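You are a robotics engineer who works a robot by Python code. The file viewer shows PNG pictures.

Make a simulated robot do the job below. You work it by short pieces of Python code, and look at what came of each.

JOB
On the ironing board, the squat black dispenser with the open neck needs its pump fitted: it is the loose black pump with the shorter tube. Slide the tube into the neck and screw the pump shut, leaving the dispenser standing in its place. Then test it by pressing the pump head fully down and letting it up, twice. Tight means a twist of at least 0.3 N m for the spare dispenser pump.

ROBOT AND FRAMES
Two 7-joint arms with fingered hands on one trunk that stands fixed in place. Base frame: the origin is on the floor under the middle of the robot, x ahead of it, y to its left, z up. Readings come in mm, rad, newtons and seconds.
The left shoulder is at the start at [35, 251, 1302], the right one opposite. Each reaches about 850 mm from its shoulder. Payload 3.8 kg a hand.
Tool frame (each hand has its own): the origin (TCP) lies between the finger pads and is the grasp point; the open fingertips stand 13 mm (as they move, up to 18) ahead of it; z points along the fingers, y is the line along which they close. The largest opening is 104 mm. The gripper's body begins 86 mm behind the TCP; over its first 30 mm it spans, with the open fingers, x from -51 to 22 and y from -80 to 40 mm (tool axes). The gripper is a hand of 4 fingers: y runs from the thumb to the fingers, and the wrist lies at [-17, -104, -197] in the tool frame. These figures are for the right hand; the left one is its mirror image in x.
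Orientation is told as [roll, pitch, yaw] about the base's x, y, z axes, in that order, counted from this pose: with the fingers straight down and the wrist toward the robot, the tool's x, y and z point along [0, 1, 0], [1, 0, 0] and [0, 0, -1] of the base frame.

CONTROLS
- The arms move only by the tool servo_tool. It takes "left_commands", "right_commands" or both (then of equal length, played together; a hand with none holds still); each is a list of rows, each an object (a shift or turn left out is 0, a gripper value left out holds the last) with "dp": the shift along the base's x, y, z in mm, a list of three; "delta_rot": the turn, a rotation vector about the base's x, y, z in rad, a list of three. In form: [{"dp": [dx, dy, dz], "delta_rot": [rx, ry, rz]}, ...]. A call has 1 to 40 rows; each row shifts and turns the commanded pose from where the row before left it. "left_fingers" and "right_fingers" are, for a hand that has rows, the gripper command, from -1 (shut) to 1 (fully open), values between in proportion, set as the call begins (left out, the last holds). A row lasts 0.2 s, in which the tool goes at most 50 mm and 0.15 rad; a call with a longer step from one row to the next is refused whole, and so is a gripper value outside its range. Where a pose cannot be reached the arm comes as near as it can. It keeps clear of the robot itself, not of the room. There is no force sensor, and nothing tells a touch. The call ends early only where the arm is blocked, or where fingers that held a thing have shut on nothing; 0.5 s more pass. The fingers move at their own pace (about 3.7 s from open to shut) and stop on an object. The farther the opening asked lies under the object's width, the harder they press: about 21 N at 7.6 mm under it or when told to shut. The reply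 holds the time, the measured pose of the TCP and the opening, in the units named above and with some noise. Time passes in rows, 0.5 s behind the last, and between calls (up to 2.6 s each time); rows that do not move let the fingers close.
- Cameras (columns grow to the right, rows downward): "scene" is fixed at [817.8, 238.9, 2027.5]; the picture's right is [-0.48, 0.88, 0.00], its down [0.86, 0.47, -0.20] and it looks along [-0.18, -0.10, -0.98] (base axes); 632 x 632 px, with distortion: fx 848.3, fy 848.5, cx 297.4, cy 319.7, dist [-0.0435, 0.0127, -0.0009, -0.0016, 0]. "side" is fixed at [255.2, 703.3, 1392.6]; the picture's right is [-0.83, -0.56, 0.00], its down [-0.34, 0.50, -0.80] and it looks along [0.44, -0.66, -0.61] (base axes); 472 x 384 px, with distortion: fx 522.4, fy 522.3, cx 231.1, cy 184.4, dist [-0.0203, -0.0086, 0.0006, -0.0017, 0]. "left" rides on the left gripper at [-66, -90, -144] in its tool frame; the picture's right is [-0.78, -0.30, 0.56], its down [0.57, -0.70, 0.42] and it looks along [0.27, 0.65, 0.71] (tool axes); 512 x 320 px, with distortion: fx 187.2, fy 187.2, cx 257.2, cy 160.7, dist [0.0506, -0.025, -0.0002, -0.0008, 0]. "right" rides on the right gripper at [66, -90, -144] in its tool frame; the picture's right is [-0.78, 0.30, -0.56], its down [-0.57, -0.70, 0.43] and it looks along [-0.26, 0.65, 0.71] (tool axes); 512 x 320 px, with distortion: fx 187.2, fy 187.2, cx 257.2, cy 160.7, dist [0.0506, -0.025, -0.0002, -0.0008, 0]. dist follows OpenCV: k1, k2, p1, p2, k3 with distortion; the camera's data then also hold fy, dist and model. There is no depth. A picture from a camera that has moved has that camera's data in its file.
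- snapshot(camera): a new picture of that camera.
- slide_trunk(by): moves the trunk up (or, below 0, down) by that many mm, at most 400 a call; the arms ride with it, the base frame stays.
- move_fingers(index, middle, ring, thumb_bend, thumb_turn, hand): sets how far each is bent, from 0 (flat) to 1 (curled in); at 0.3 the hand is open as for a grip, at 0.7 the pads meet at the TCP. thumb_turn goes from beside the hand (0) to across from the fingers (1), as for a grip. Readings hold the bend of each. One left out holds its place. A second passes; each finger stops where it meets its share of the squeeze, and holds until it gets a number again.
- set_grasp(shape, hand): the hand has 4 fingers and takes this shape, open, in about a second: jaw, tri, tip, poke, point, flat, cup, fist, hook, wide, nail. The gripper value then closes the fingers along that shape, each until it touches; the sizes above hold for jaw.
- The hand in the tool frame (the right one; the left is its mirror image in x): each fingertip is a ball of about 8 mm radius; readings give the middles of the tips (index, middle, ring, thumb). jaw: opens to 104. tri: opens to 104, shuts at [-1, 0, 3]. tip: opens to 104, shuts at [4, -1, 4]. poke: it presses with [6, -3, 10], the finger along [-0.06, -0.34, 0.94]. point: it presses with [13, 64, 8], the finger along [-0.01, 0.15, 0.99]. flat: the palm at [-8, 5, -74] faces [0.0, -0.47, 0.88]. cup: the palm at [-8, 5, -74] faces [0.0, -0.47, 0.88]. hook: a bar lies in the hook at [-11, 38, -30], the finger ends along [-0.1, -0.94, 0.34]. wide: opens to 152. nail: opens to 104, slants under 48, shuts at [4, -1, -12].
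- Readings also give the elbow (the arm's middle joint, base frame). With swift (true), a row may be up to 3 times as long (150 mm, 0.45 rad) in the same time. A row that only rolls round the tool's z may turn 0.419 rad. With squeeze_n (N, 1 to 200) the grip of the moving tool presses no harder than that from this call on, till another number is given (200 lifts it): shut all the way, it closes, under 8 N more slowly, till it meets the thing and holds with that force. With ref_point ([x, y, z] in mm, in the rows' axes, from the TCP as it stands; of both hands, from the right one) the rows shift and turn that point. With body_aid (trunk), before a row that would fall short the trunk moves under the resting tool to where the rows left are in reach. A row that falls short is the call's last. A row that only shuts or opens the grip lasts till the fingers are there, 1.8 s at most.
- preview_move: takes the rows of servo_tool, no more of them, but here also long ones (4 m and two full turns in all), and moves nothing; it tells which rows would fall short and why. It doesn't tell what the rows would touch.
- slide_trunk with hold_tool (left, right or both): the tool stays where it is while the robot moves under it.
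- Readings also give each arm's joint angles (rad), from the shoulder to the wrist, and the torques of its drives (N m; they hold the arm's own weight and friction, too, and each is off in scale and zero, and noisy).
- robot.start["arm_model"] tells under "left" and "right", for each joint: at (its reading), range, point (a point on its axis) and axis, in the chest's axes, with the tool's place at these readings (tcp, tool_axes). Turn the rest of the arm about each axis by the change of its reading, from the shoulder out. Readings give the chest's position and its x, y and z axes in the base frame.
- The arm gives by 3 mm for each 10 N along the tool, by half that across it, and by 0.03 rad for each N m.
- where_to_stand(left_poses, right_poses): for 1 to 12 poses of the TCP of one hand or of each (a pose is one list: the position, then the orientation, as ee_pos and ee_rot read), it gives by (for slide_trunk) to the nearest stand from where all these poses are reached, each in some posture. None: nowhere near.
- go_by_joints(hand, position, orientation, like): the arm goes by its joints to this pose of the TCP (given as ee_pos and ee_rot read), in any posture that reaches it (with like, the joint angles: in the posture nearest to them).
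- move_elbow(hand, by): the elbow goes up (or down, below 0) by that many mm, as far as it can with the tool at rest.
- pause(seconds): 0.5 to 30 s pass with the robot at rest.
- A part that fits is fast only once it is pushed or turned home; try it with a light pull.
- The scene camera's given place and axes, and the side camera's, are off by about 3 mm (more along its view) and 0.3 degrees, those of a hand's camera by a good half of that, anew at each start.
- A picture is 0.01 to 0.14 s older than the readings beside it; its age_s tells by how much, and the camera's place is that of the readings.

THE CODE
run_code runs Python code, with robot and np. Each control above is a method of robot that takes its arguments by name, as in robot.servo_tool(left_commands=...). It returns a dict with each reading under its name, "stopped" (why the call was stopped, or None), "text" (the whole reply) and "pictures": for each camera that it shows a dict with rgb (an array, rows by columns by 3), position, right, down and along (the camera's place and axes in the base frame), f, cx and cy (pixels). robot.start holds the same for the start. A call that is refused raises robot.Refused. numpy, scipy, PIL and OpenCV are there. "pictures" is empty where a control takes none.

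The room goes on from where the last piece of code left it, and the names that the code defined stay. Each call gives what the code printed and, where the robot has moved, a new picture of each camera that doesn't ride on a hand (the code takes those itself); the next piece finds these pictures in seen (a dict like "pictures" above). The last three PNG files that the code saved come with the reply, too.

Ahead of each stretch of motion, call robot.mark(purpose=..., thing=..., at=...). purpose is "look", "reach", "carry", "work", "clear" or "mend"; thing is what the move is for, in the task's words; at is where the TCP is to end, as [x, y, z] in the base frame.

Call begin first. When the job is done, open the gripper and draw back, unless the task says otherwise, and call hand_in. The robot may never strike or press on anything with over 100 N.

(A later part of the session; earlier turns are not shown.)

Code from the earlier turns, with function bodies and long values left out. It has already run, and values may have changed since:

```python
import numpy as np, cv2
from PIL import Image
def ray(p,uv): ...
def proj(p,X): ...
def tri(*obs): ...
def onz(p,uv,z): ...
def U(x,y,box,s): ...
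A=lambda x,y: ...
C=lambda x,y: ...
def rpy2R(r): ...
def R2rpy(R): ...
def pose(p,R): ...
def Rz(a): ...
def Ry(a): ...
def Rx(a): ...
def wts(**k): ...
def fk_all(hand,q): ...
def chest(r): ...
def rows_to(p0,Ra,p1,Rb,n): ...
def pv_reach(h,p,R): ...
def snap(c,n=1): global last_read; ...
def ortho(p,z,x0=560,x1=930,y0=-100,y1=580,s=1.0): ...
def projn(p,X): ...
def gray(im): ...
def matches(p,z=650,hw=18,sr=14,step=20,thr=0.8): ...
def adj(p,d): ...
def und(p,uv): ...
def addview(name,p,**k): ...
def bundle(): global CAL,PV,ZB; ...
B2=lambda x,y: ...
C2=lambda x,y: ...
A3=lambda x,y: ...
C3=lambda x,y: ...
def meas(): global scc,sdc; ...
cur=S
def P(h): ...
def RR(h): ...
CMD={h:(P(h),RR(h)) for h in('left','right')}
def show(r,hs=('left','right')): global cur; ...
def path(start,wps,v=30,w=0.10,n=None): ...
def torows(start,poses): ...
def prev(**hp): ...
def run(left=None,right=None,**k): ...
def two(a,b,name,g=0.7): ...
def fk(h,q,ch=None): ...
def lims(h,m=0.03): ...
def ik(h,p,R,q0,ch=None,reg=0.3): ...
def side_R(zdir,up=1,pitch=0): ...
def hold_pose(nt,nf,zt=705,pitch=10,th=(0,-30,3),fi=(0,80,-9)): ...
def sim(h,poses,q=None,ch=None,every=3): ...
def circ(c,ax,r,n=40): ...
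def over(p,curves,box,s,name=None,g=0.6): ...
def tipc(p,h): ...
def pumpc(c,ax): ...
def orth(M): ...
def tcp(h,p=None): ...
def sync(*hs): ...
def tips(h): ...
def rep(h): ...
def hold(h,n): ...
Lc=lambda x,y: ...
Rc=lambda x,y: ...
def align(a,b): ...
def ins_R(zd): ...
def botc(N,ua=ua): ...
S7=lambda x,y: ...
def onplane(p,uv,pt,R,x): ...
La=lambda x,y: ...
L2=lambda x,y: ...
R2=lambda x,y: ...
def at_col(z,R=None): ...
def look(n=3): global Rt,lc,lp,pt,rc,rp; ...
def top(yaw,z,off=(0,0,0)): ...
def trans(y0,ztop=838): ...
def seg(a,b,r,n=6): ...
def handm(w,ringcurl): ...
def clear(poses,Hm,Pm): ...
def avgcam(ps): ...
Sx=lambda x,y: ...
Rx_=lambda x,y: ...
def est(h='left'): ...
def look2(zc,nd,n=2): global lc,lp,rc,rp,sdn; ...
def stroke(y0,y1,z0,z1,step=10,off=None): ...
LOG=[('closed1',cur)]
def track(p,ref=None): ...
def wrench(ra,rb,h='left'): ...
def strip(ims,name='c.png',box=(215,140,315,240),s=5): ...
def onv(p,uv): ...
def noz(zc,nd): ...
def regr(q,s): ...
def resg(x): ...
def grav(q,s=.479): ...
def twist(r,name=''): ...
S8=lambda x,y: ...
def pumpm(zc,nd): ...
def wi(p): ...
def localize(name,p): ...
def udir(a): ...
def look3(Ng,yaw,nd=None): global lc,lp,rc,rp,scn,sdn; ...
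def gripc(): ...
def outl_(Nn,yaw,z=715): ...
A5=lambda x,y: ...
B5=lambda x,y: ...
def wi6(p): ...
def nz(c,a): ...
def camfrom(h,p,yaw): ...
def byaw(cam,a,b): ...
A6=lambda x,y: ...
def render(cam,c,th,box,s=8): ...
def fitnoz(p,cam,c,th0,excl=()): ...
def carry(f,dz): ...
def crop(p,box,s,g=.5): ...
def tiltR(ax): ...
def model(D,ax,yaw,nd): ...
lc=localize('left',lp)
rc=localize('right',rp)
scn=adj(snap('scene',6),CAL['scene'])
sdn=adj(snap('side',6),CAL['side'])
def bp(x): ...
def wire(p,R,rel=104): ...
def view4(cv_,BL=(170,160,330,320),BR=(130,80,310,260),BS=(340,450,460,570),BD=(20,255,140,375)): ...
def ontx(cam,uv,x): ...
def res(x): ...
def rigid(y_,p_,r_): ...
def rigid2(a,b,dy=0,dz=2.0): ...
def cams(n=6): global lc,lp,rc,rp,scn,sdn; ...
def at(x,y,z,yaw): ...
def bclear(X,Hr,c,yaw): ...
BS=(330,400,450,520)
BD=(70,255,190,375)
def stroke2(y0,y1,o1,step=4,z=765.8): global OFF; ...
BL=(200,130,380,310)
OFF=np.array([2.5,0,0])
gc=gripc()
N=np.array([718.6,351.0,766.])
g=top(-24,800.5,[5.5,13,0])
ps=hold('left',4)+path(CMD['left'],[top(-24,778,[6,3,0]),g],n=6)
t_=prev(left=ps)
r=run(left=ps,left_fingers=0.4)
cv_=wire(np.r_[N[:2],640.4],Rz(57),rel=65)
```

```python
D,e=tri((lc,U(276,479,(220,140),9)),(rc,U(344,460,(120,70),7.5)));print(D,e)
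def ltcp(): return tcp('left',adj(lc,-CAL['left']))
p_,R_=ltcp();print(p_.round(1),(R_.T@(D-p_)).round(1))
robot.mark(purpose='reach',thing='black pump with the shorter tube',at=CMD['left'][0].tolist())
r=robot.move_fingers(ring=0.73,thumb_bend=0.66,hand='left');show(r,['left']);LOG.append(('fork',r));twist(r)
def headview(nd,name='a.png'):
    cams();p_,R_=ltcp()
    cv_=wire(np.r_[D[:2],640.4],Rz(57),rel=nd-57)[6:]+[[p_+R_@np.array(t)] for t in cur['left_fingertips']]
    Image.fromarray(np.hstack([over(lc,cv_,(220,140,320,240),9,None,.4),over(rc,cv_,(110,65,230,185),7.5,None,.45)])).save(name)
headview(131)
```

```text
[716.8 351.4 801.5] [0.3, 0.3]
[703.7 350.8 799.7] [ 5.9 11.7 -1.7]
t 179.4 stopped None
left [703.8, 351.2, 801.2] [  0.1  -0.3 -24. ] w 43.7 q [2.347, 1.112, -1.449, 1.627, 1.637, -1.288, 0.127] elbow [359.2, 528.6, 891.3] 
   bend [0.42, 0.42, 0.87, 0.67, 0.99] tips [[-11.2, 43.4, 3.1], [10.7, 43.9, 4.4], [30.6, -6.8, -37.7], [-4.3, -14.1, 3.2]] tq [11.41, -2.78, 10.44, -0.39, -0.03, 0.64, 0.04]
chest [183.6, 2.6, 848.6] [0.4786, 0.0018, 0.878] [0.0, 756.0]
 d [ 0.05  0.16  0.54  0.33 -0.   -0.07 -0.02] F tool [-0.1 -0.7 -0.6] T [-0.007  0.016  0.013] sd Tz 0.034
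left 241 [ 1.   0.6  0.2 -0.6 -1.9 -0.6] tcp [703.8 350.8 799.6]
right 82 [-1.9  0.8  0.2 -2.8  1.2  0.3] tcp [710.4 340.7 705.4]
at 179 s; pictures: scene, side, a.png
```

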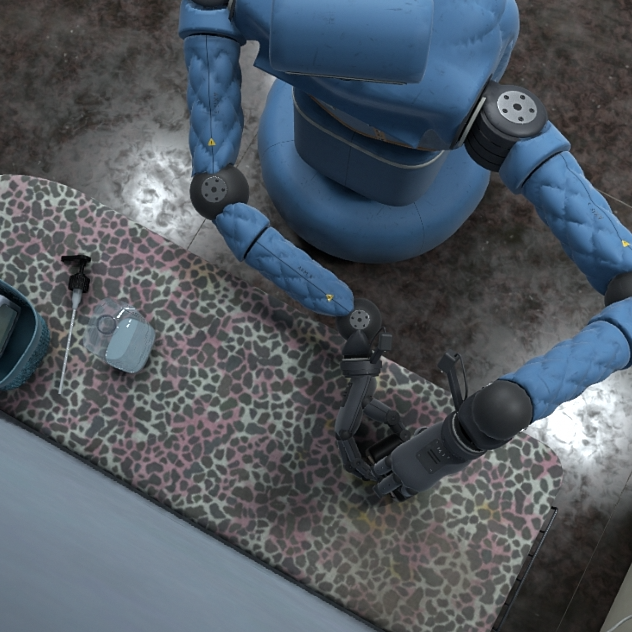

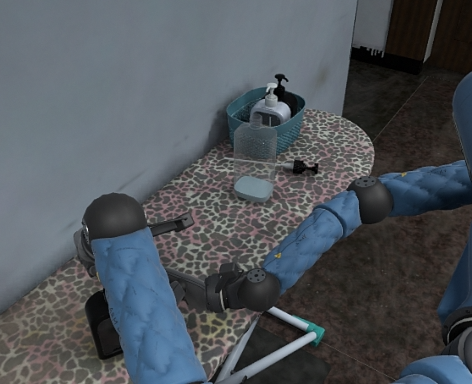

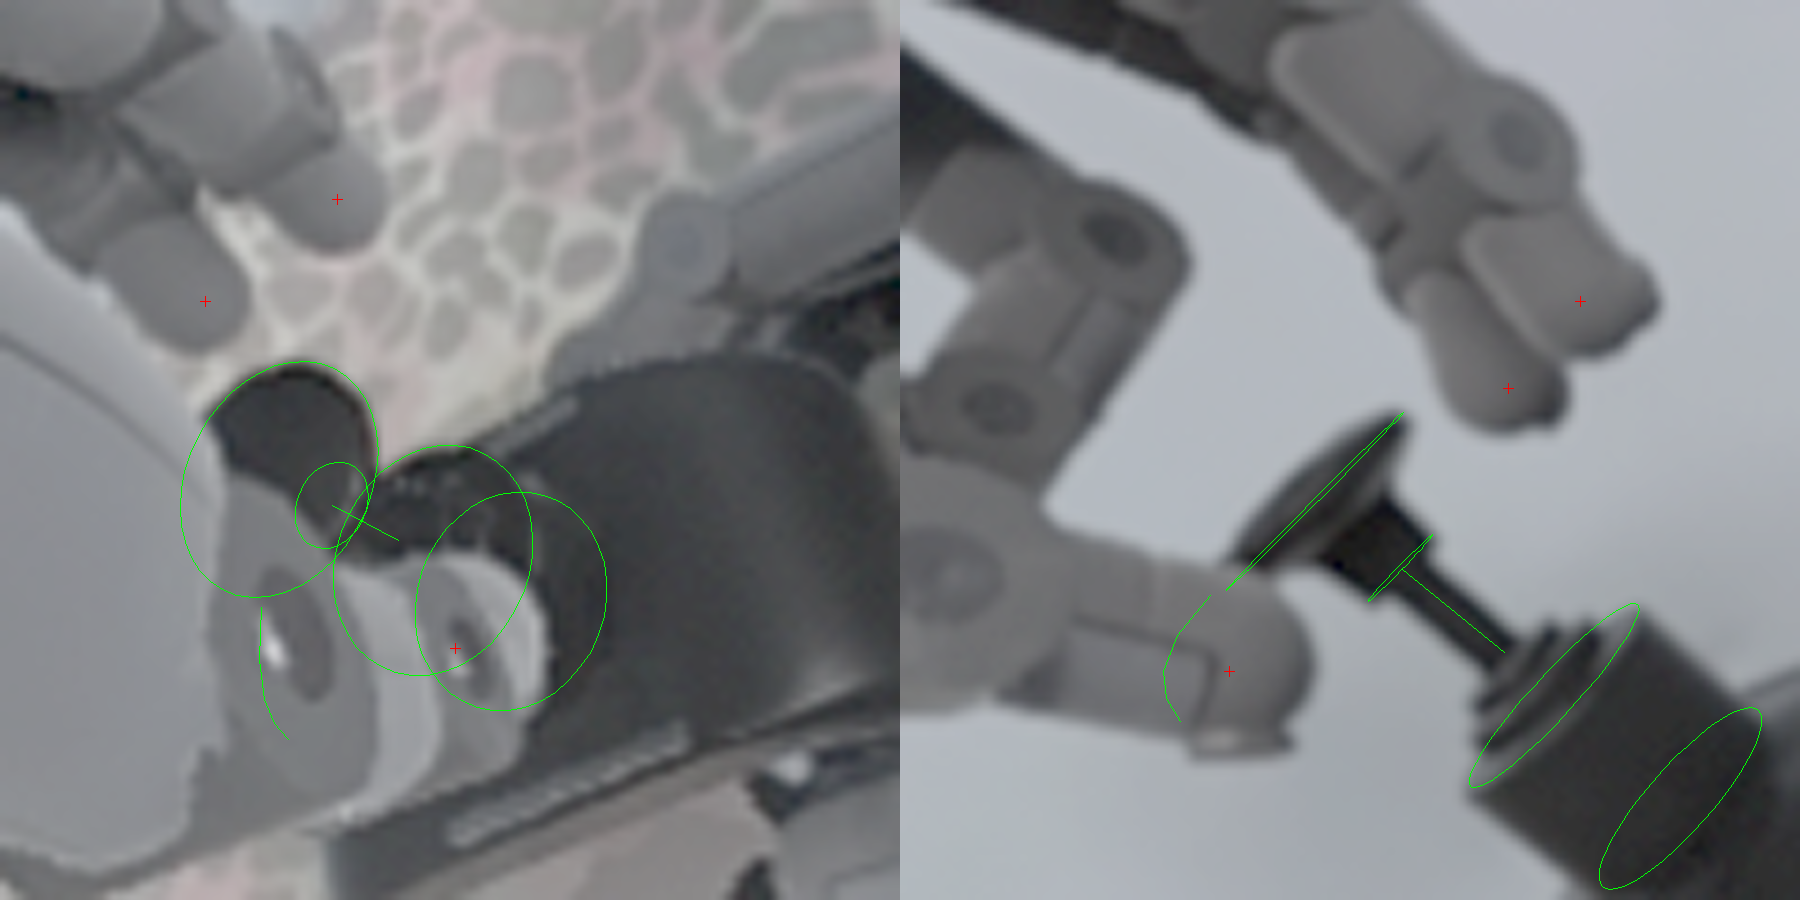

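```python
r=robot.move_fingers(ring=0.69,thumb_turn=1.0,hand='left');show(r,['left']);LOG.append(('fork2',r));twist(r)
headview(131)
```

```text
t 180.7 stopped None
left [703.8, 351.3, 801.2] [  0.1  -0.3 -24. ] w 44.6 q [2.347, 1.112, -1.449, 1.627, 1.637, -1.288, 0.127] elbow [359.2, 528.6, 891.3] 
   bend [0.42, 0.42, 0.8, 0.67, 1.0] tips [[-11.2, 43.4, 3.1], [10.7, 43.9, 4.4], [28.5, -4.5, -22.6], [-1.0, -15.7, 2.2]] tq [11.63, -2.81, 10.49, -0.15, -0.01, 0.62, 0.07]
chest [183.6, 2.6, 848.6] [0.4786, 0.0018, 0.878] [0.0, 756.0]
 d [ 0.27  0.13  0.59  0.57  0.02 -0.09  0.01] F tool [-0.4 -1.  -0.9] T [-0.008  0.028 -0.021] sd Tz 0.034
left 240 [ 1.1  0.6  0.2 -0.6 -1.9 -0.7] tcp [703.8 350.8 799.6]
right 82 [-1.8  0.7  0.2 -2.8  1.2  0.3] tcp [710.4 340.6 705.4]
at 181 s; pictures: scene, side, a.png
```

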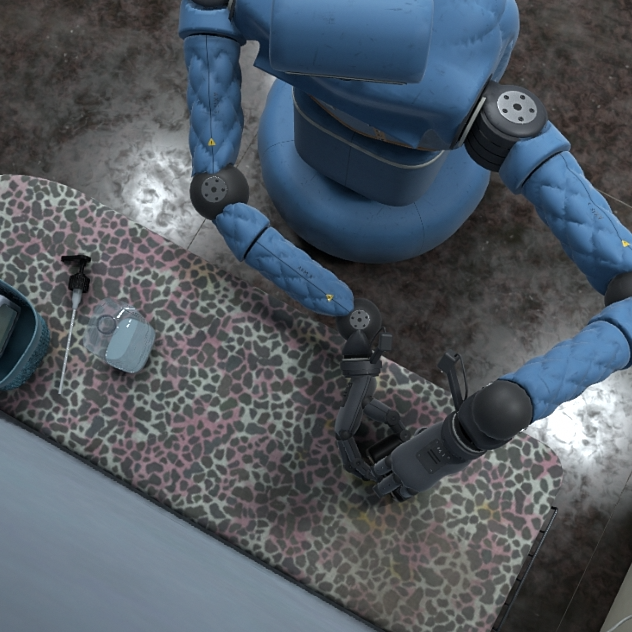

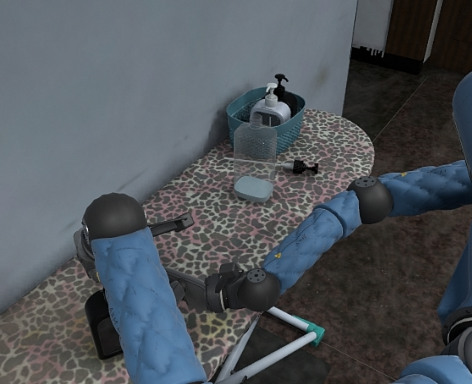

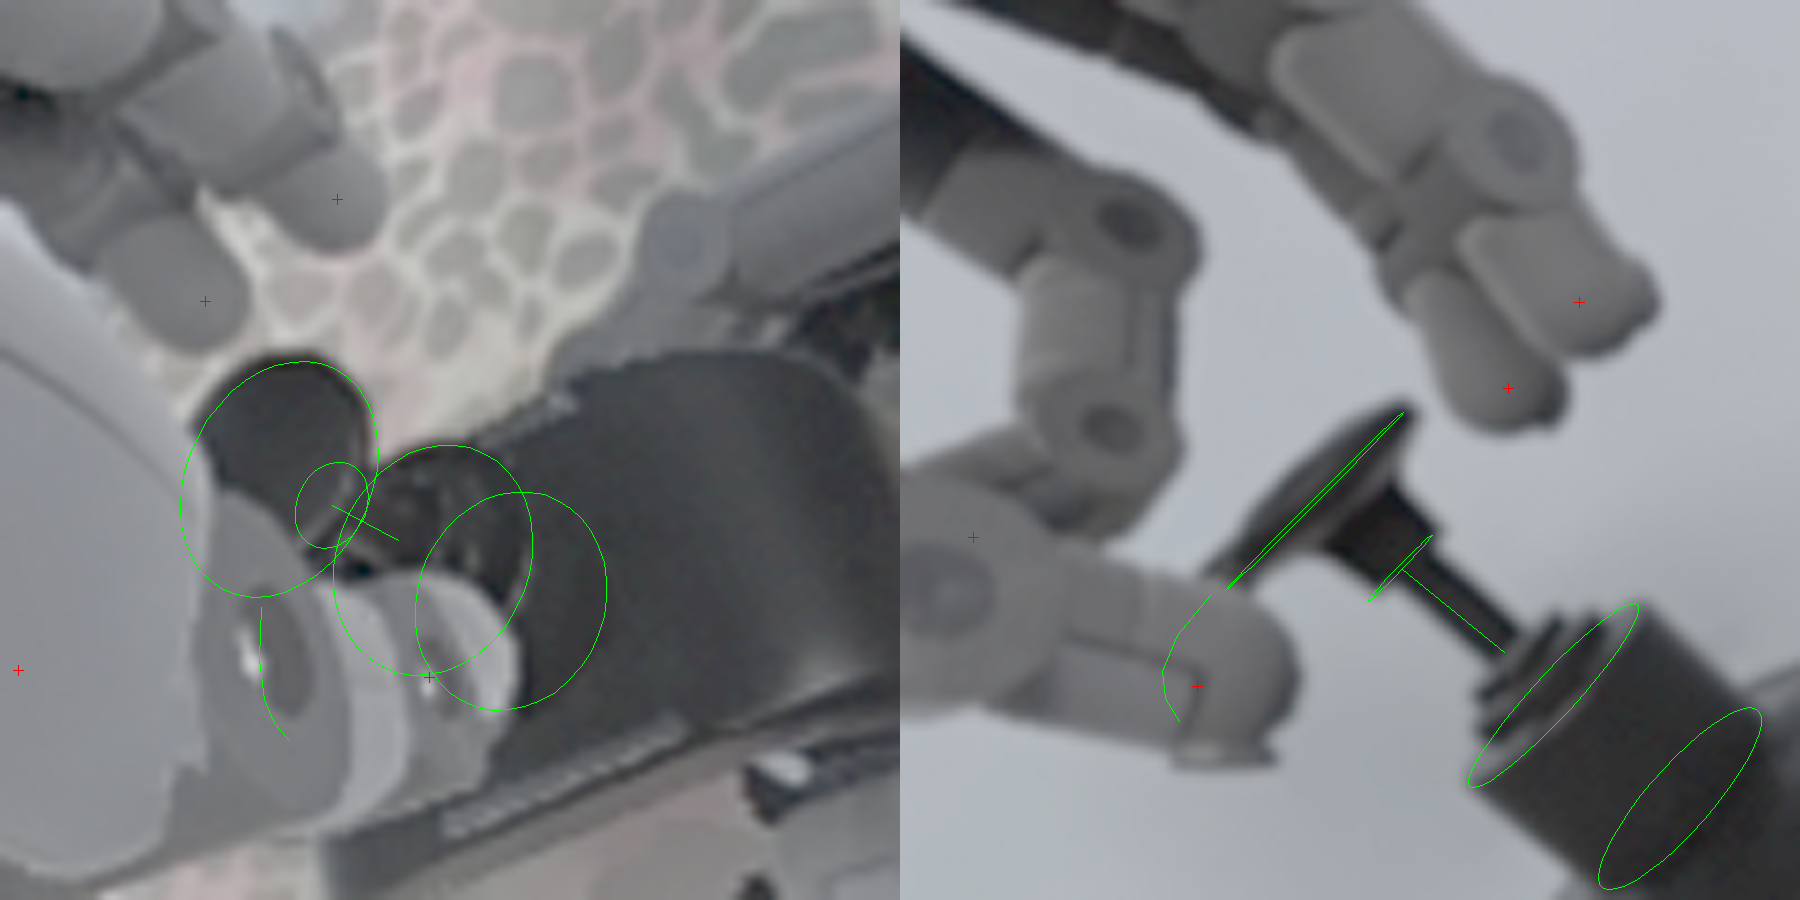

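```python
r=robot.move_fingers(ring=0.645,hand='left');show(r,['left']);LOG.append(('fork3',r));twist(r)
headview(131)
```

```text
t 182.0 stopped None
left [703.8, 351.3, 801.2] [  0.1  -0.3 -24. ] w 44.5 q [2.347, 1.112, -1.449, 1.627, 1.637, -1.288, 0.127] elbow [359.2, 528.6, 891.3] 
   bend [0.42, 0.42, 0.72, 0.67, 1.0] tips [[-11.2, 43.4, 3.1], [10.7, 43.9, 4.4], [31.0, 8.2, -7.1], [-0.6, -14.0, 3.2]] tq [11.51, -2.84, 10.35, -0.3, -0.02, 0.68, 0.04]
chest [183.6, 2.6, 848.6] [0.4786, 0.0018, 0.878] [0.0, 756.0]
 d [ 0.15  0.1   0.45  0.42  0.01 -0.03 -0.02] F tool [-0.2 -0.6 -0.6] T [-0.011  0.019  0.018] sd Tz 0.034
left 240 [ 1.1  0.6  0.2 -0.6 -1.8 -0.7] tcp [703.8 350.8 799.6]
right 82 [-1.9  0.8  0.2 -2.8  1.2  0.3] tcp [710.4 340.6 705.4]
at 182 s; pictures: scene, side, a.png
```

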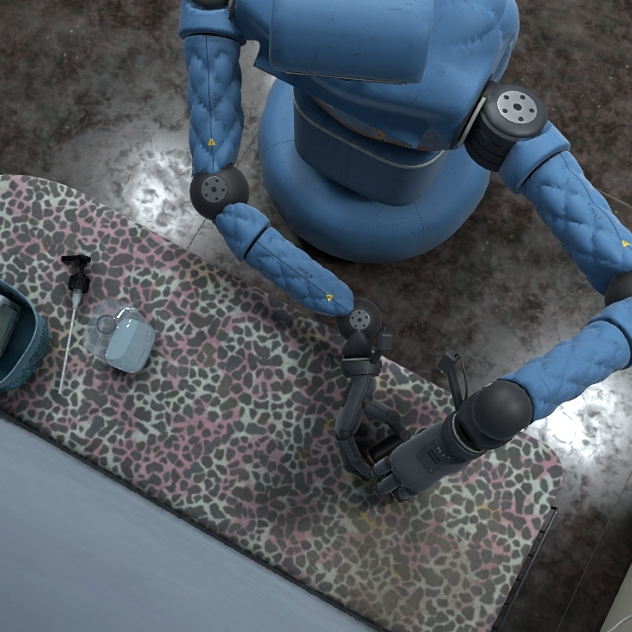

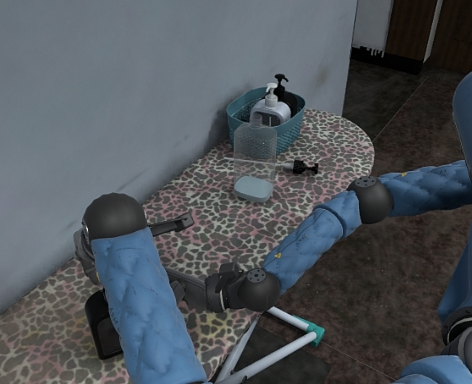

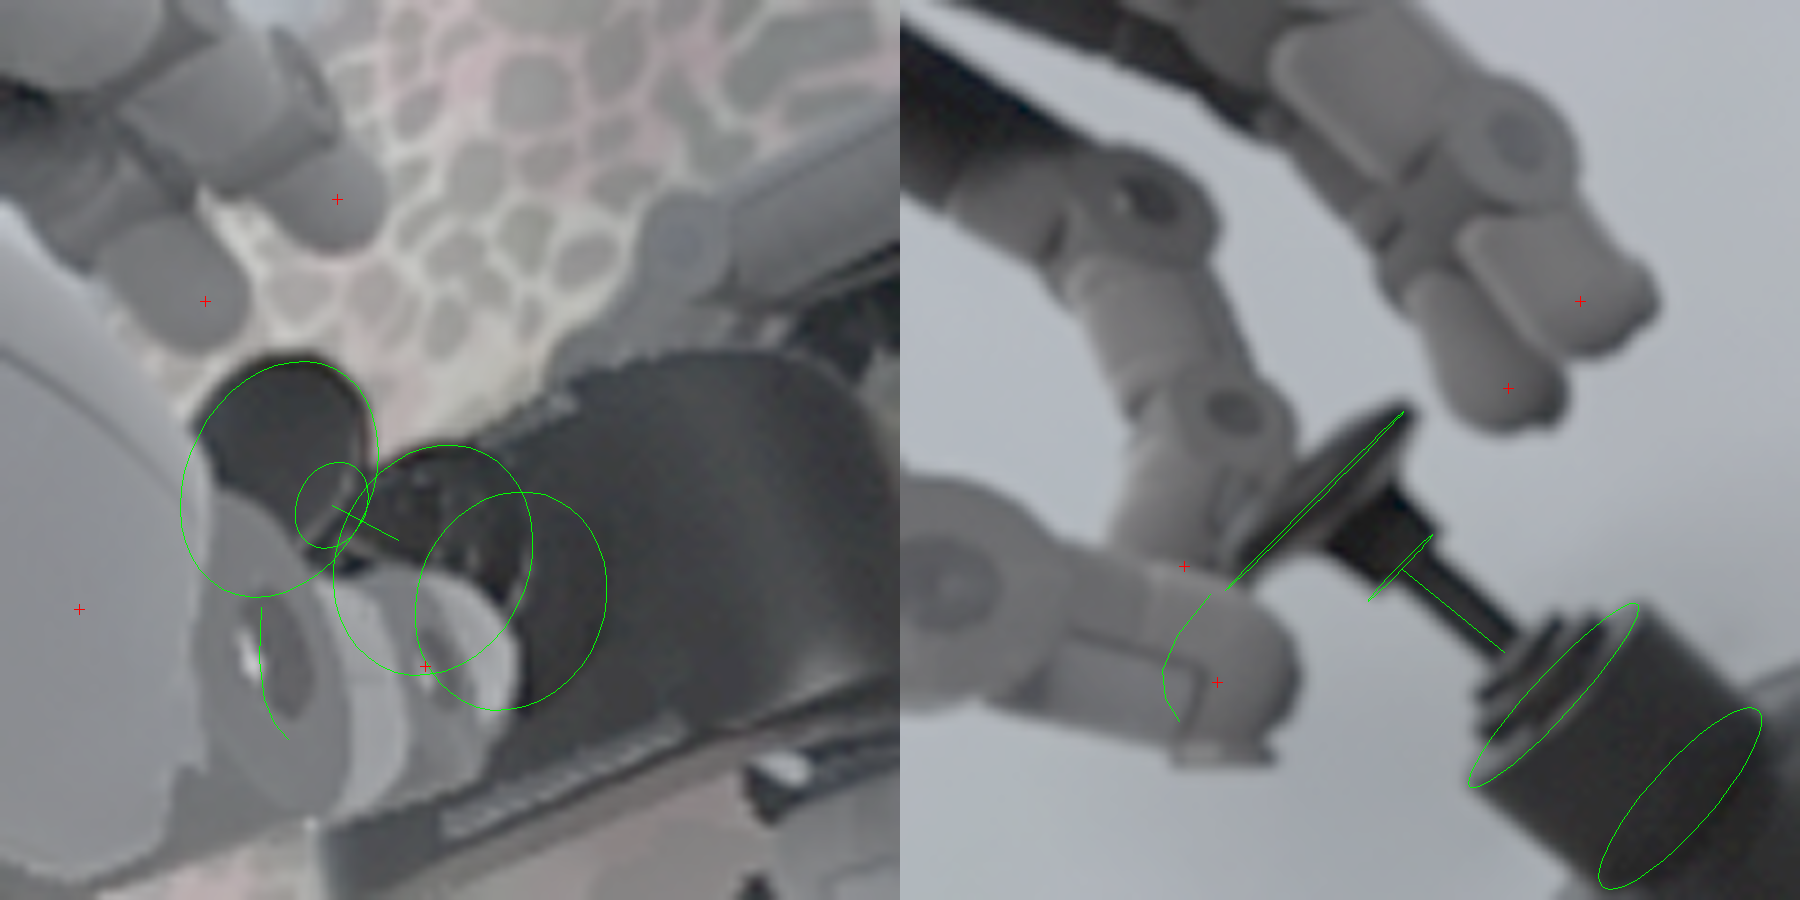

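```python
r=robot.move_fingers(thumb_bend=0.695,hand='left');show(r,['left'])
tp=np.array(r['left_fingertips']);yc=min(9.0,tp[3,1]-0.48*(tp[3,2]+7)+22);print('yc',yc)
N=np.array([718.7,351.3,766.]);OFF=np.array([9.0,yc,0]);ZF=801.6+0.9+(tp[2,2]-7.1)/2-0.3;print(ZF)
assert yc>4 and abs(tp[2,1]-8)<4
ps=path(CMD['left'],[top(-36,ZF,OFF),top(-45,ZF,OFF),top(-53,ZF,OFF)],v=4,w=.07,n=9)
t_=prev(left=ps);assert t_.startswith('every'),t_
robot.mark(purpose='work',thing='black pump with the shorter tube',at=ps[-1][0].tolist())
r=run(left=ps);LOG.append(('11a',r));show(r,['right']);twist(r)
headview(131)
```

```text
t 182.9 stopped None
left [703.8, 351.3, 801.2] [  0.1  -0.3 -24. ] w 40.7 q [2.347, 1.112, -1.449, 1.627, 1.637, -1.288, 0.127] elbow [359.2, 528.6, 891.3] 
   bend [0.42, 0.42, 0.64, 0.7, 1.0] tips [[-11.2, 43.4, 3.1], [10.7, 43.9, 4.4], [31.4, 15.7, -0.4], [0.3, -9.9, 3.4]] tq [11.38, -2.97, 10.49, -0.53, -0.02, 0.64, 0.06]
chest [183.6, 2.6, 848.6] [0.4786, 0.0018, 0.878] [0.0, 756.0]
yc 7.1080000000000005
798.45
Traceback (most recent call last):
  File "code108", line 4, in <module>
    assert yc>4 and abs(tp[2,1]-8)<4
           ^^^^^^^^^^^^^^^^^^^^^^^^^
AssertionError
at 183 s; pictures: scene, side
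```

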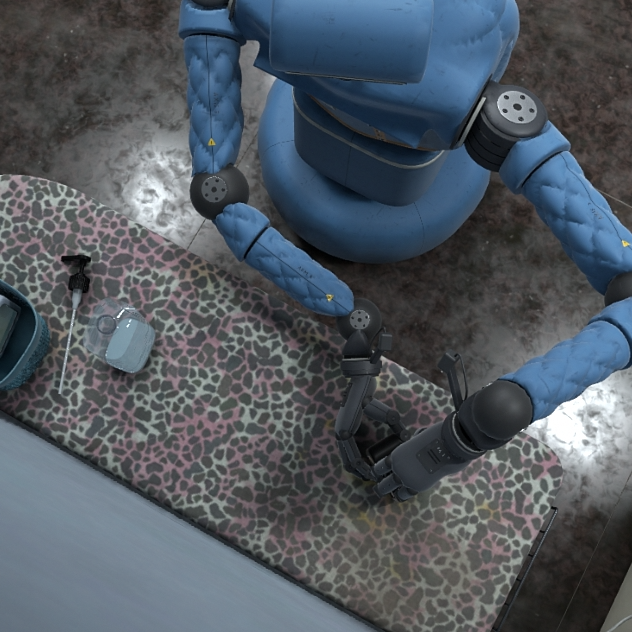

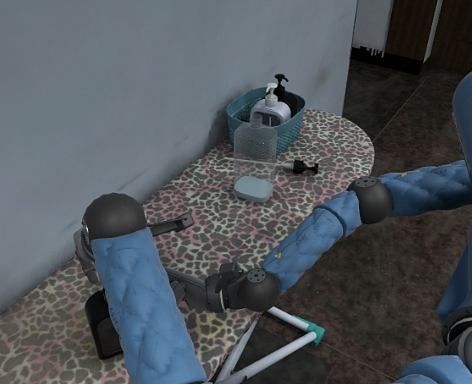

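```python
r=robot.move_fingers(ring=0.70,hand='left');show(r,['left'])
tp=np.array(r['left_fingertips']);assert abs(tp[2,1]-8)<4
N=np.array([718.7,351.3,766.]);OFF=np.array([9.0,9.0,0]);ZF=801.6+0.9+tp[2,2]-0.5;print(ZF)
ps=path(CMD['left'],[top(-36,ZF,OFF),top(-45,ZF,OFF),top(-53,ZF,OFF)],v=4,w=.07,n=9)
t_=prev(left=ps);assert t_.startswith('every'),t_
robot.mark(purpose='work',thing='black pump with the shorter tube',at=ps[-1][0].tolist())
r=run(left=ps);LOG.append(('11a',r));show(r,['right']);twist(r)
headview(131)
```

```text
t 183.8 stopped None
left [703.8, 351.3, 801.2] [  0.1  -0.2 -24. ] w 40.8 q [2.347, 1.112, -1.449, 1.627, 1.637, -1.288, 0.127] elbow [359.2, 528.6, 891.3] 
   bend [0.42, 0.42, 0.7, 0.7, 1.0] tips [[-11.2, 43.4, 3.1], [10.7, 43.9, 4.4], [30.3, 8.3, 0.0], [-0.2, -10.8, 3.0]] tq [11.52, -2.83, 10.38, -0.29, -0.03, 0.67, 0.07]
chest [183.6, 2.6, 848.6] [0.4786, 0.0019, 0.878] [0.0, 756.0]
802.0
t 186.1 stopped None
left [705.2, 351.3, 802.7] [  0.1  -0.2 -53.3] w 40.8 q [2.288, 1.023, -1.388, 1.356, 1.946, -1.405, -0.541] elbow [381.9, 513.6, 889.0] 
   bend [0.42, 0.42, 0.69, 0.67, 1.0] tips [[-11.2, 43.4, 3.1], [10.7, 43.9, 4.4], [30.2, 9.3, 1.8], [-0.4, -11.2, 2.0]] tq [12.64, -2.34, 9.99, 0.24, 0.43, 0.61, 0.07]
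chest [183.4, 2.5, 849.2] [0.4778, 0.0018, 0.8785] [0.0, 756.0]
  * left joints allow a turn about the tool's z of [0.873, -3.142]
left err [-0.9 -1.8  0.7] [-0.1  -0.15 -0.28]
t 186.1 stopped None
right [711.9, 340.7, 706.5] [ 79.1   0.2 -20.7] w 45.4 q [1.778, -0.405, -1.606, 1.007, -0.131, -0.866, 3.0] elbow [468.7, -99.4, 760.5] 
   bend [0.52, 0.53, 0.54, 0.57, 1.0] tips [[9.8, 31.2, 4.1], [-11.5, 29.7, 3.0], [-31.8, 27.8, 1.0], [0.1, -34.6, 2.2]] tq [14.82, -4.32, 6.57, 2.91, -0.82, 0.16, -0.08]
chest [183.4, 2.5, 849.2] [0.4778, 0.0018, 0.8785] [0.0, 756.0]
  * left joints allow a turn about the tool's z of [0.873, -3.142]
 d [ 0.23  0.05  0.49  0.51 -0.14  0.05  0.01] F tool [ 0.2  0.1 -0.4] T [ 0.063  0.028 -0.036] sd Tz 0.034
left 263 [ 0.7  0.1  0.3  1.   1.  -1.4] tcp [705.8 352.1 801.3]
right 85 [-1.7  0.8  0.2 -2.9  0.9  0.2] tcp [710.6 340.6 705.4]
at 186 s; pictures: scene, side, a.png
```

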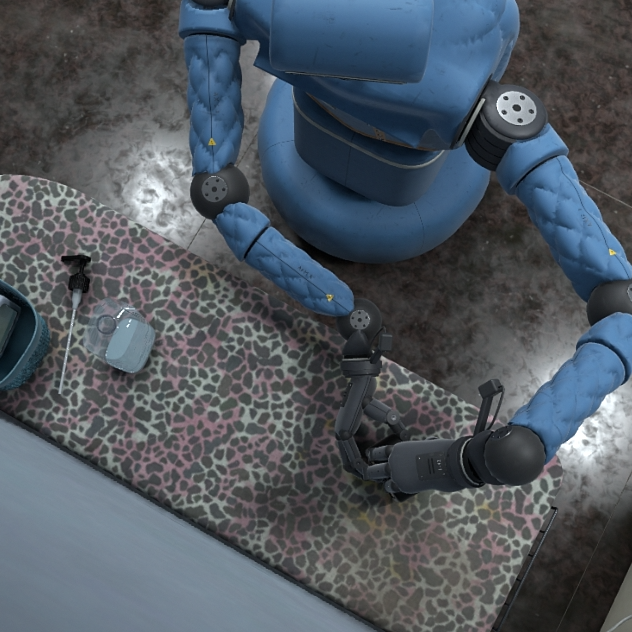

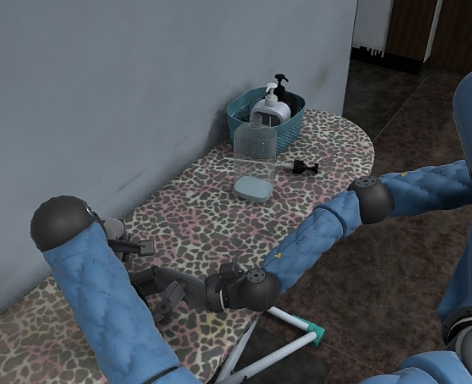

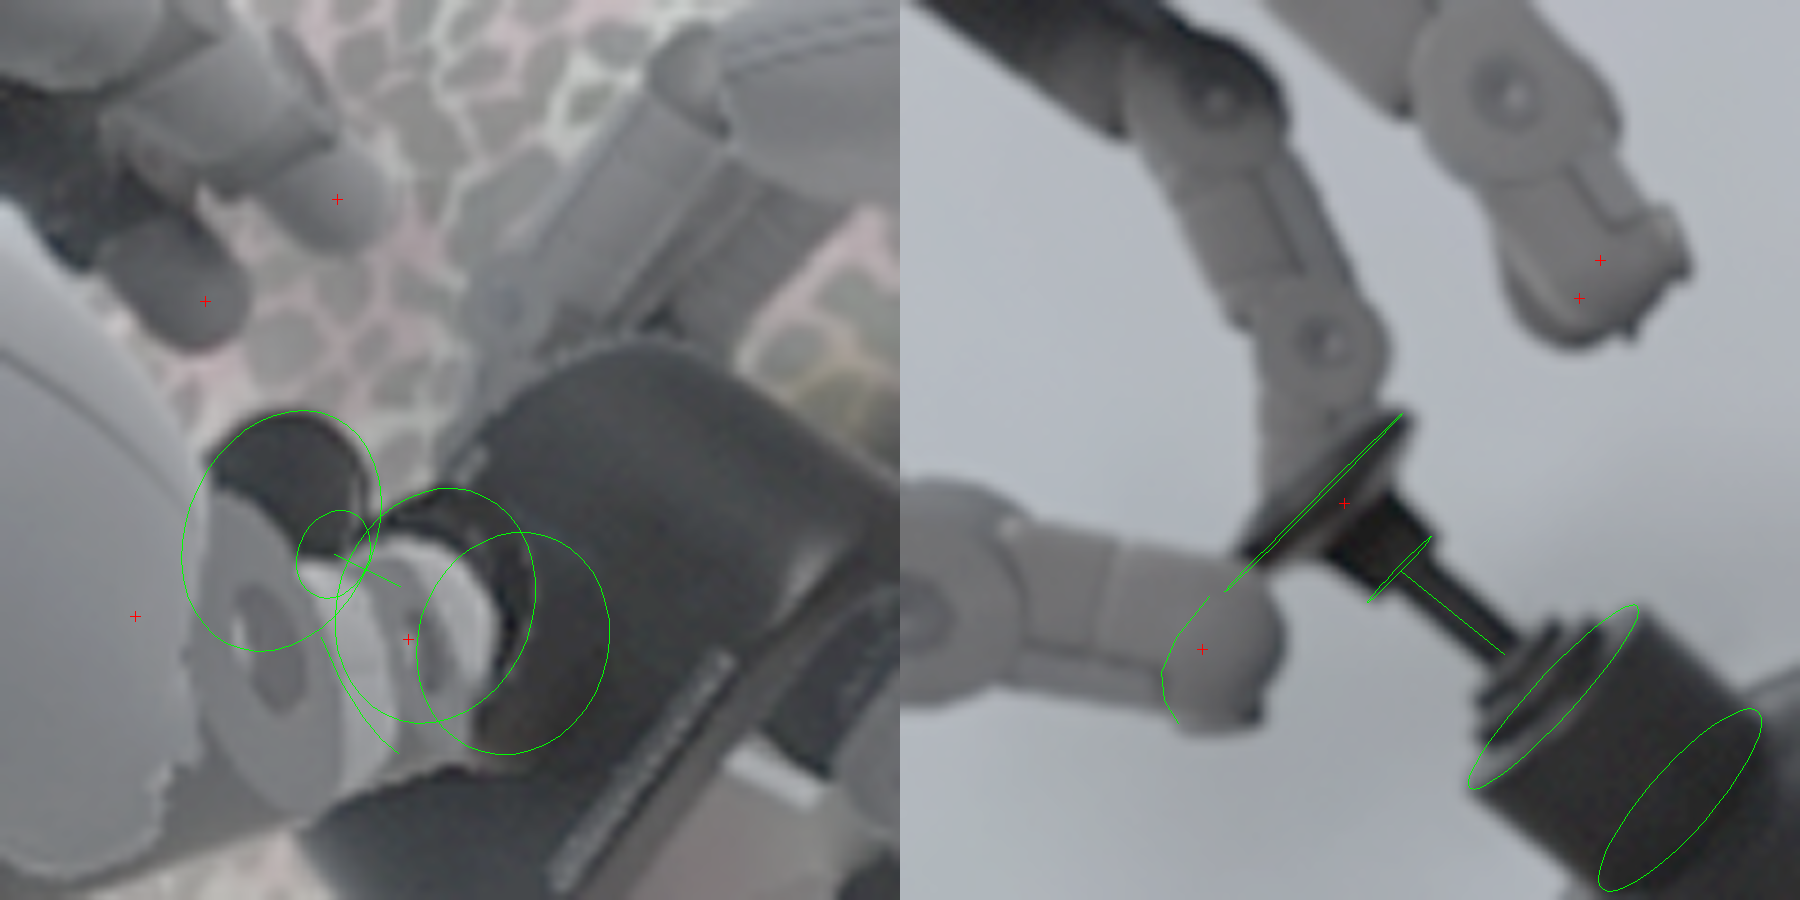

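```python
ps=stroke(-53,-63,ZF,ZF,step=4)
robot.mark(purpose='work',thing='black pump with the shorter tube',at=ps[-1][0].tolist())
r=run(left=ps);LOG.append(('11b',r));show(r,['right']);twist(r)
headview(125)
```

```text
t 187.6 stopped None
left [706.0, 355.1, 801.8] [  0.   -0.3 -63. ] w 39.3 q [2.265, 0.972, -1.354, 1.239, 2.012, -1.499, -0.747] elbow [394.7, 500.5, 889.1] 
   bend [0.42, 0.42, 0.7, 0.67, 1.0] tips [[-11.2, 43.4, 3.1], [10.7, 43.9, 4.4], [29.4, 7.8, 0.2], [3.1, -8.3, 1.0]] tq [12.97, -2.21, 9.89, 0.35, 0.96, 0.81, -0.01]
chest [183.4, 2.6, 849.2] [0.4778, 0.0018, 0.8785] [0.0, 756.0]
  * left joints allow a turn about the tool's z of [0.698, -3.316]
left err [-0.6 -0.1 -0.2] [-0.26 -0.13  0.03]
t 187.6 stopped None
right [711.4, 339.9, 705.1] [ 79.2   0.3 -20.9] w 45.6 q [1.778, -0.403, -1.606, 1.007, -0.129, -0.867, 3.0] elbow [467.4, -96.3, 762.7] 
   bend [0.52, 0.53, 0.55, 0.56, 1.0] tips [[9.8, 31.2, 4.1], [-11.1, 30.4, 3.0], [-30.8, 28.4, 0.4], [-0.1, -34.1, 2.2]] tq [14.29, -5.63, 6.22, 3.46, -0.73, 0.54, -0.24]
chest [183.4, 2.6, 849.2] [0.4778, 0.0018, 0.8785] [0.0, 756.0]
  * left joints allow a turn about the tool's z of [0.698, -3.316]
 d [ 0.06 -0.06  0.73  0.39  0.24  0.35 -0.07] F tool [ 0.4  1.2 -0.8] T [-0.061  0.004  0.089] sd Tz 0.033
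left 273 [-1.   0.6  1.3  0.4 -0.9 -0.9] tcp [706.9 354.9 801. ]
right 80 [-0.7  1.2  0.9 -0.4  1.7 -0.4] tcp [711.  340.2 705.6]
at 188 s; pictures: scene, side, a.png
```

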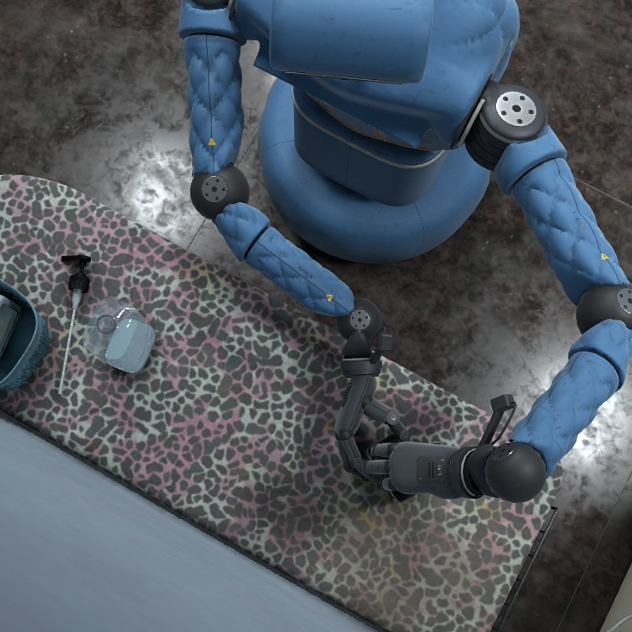

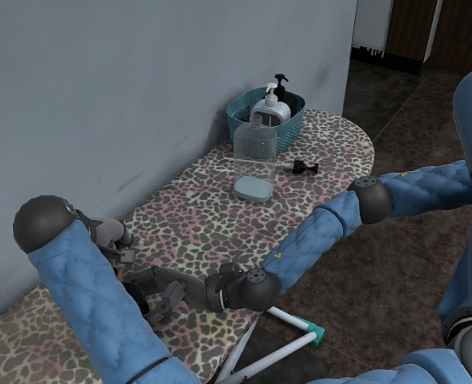

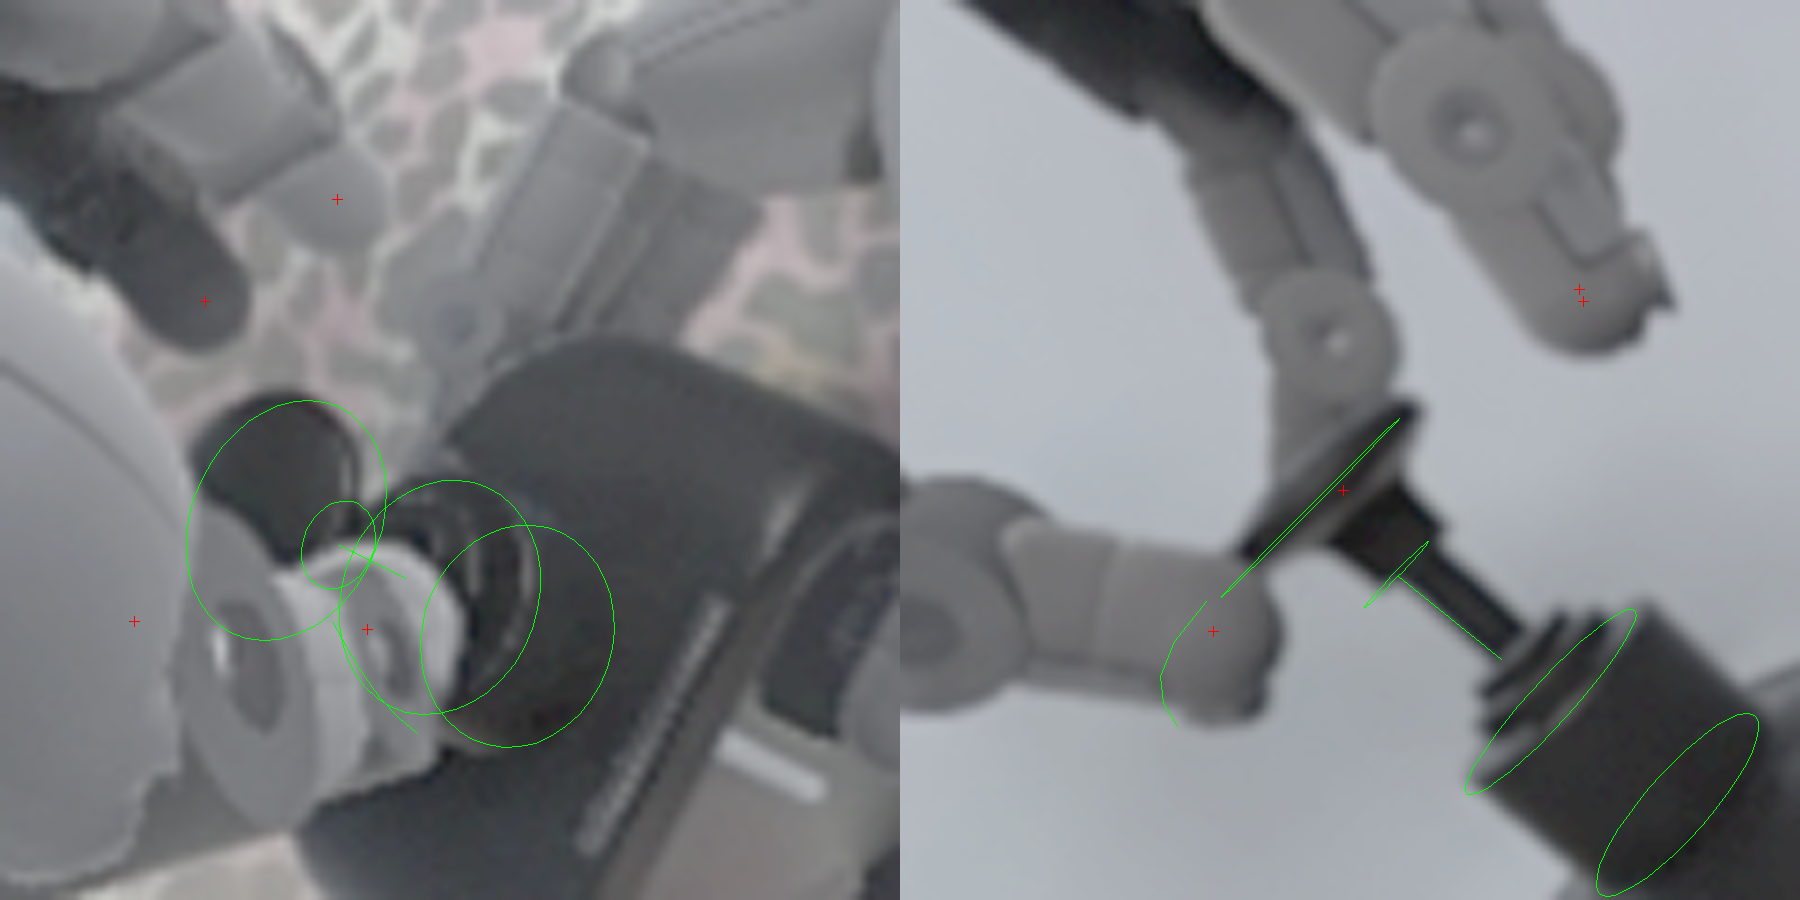

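```python
ps=stroke(-63,-77,ZF,ZF,step=5)
robot.mark(purpose='work',thing='black pump with the shorter tube',at=ps[-1][0].tolist())
r=run(left=ps);LOG.append(('11c',r));show(r,['right']);twist(r)
headview(100)
Image.fromarray(np.hstack([crop(scn,BS,7),crop(sdn,(70,215,190,335),7,.35)])).save('c.png')
```

```text
t 189.2 stopped None
left [708.4, 357.9, 804.7] [  0.1  -0.1 -77.1] w 33.8 q [2.251, 0.874, -1.319, 1.051, 2.065, -1.665, -1.025] elbow [417.7, 480.6, 888.9] 
   bend [0.42, 0.42, 0.71, 0.74, 1.0] tips [[-11.2, 43.4, 3.1], [10.7, 43.9, 4.4], [30.5, 6.2, -1.1], [-2.9, -3.7, -0.5]] tq [13.01, -3.37, 8.39, 0.43, 1.31, 0.49, 0.05]
chest [183.3, 2.4, 849.2] [0.4777, 0.0017, 0.8785] [0.0, 756.0]
  * left joints allow a turn about the tool's z of [0.524, -3.665]
left err [ 0.5 -0.1  2.7] [-0.04 -0.07 -0.12]
t 189.2 stopped None
right [711.1, 339.6, 705.2] [ 79.4   0.6 -20.8] w 46.0 q [1.777, -0.401, -1.604, 1.011, -0.129, -0.867, 3.002] elbow [467.4, -96.3, 762.7] 
   bend [0.52, 0.53, 0.55, 0.56, 1.0] tips [[9.8, 31.2, 4.1], [-11.1, 30.4, 3.0], [-30.8, 28.4, 0.4], [0.9, -34.7, 2.8]] tq [14.02, -5.54, 5.99, 3.46, -0.93, 0.7, -0.17]
chest [183.3, 2.4, 849.2] [0.4777, 0.0017, 0.8785] [0.0, 756.0]
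  * left joints allow a turn about the tool's z of [0.524, -3.665]
 d [-0.72 -1.44 -0.06  0.15  0.46  0.2  -0.01] F tool [-0.2  2.6  1. ] T [-0.066 -0.011  0.052] sd Tz 0.033
left 239 [ 0.1 -0.6  0.8  0.3 -1.7  0.1] tcp [708.  357.6 801.9]
right 81 [-0.6  0.7  0.9 -0.1  2.4  0.7] tcp [711.  339.6 705.8]
at 189 s; pictures: scene, side, a.png, c.png
```

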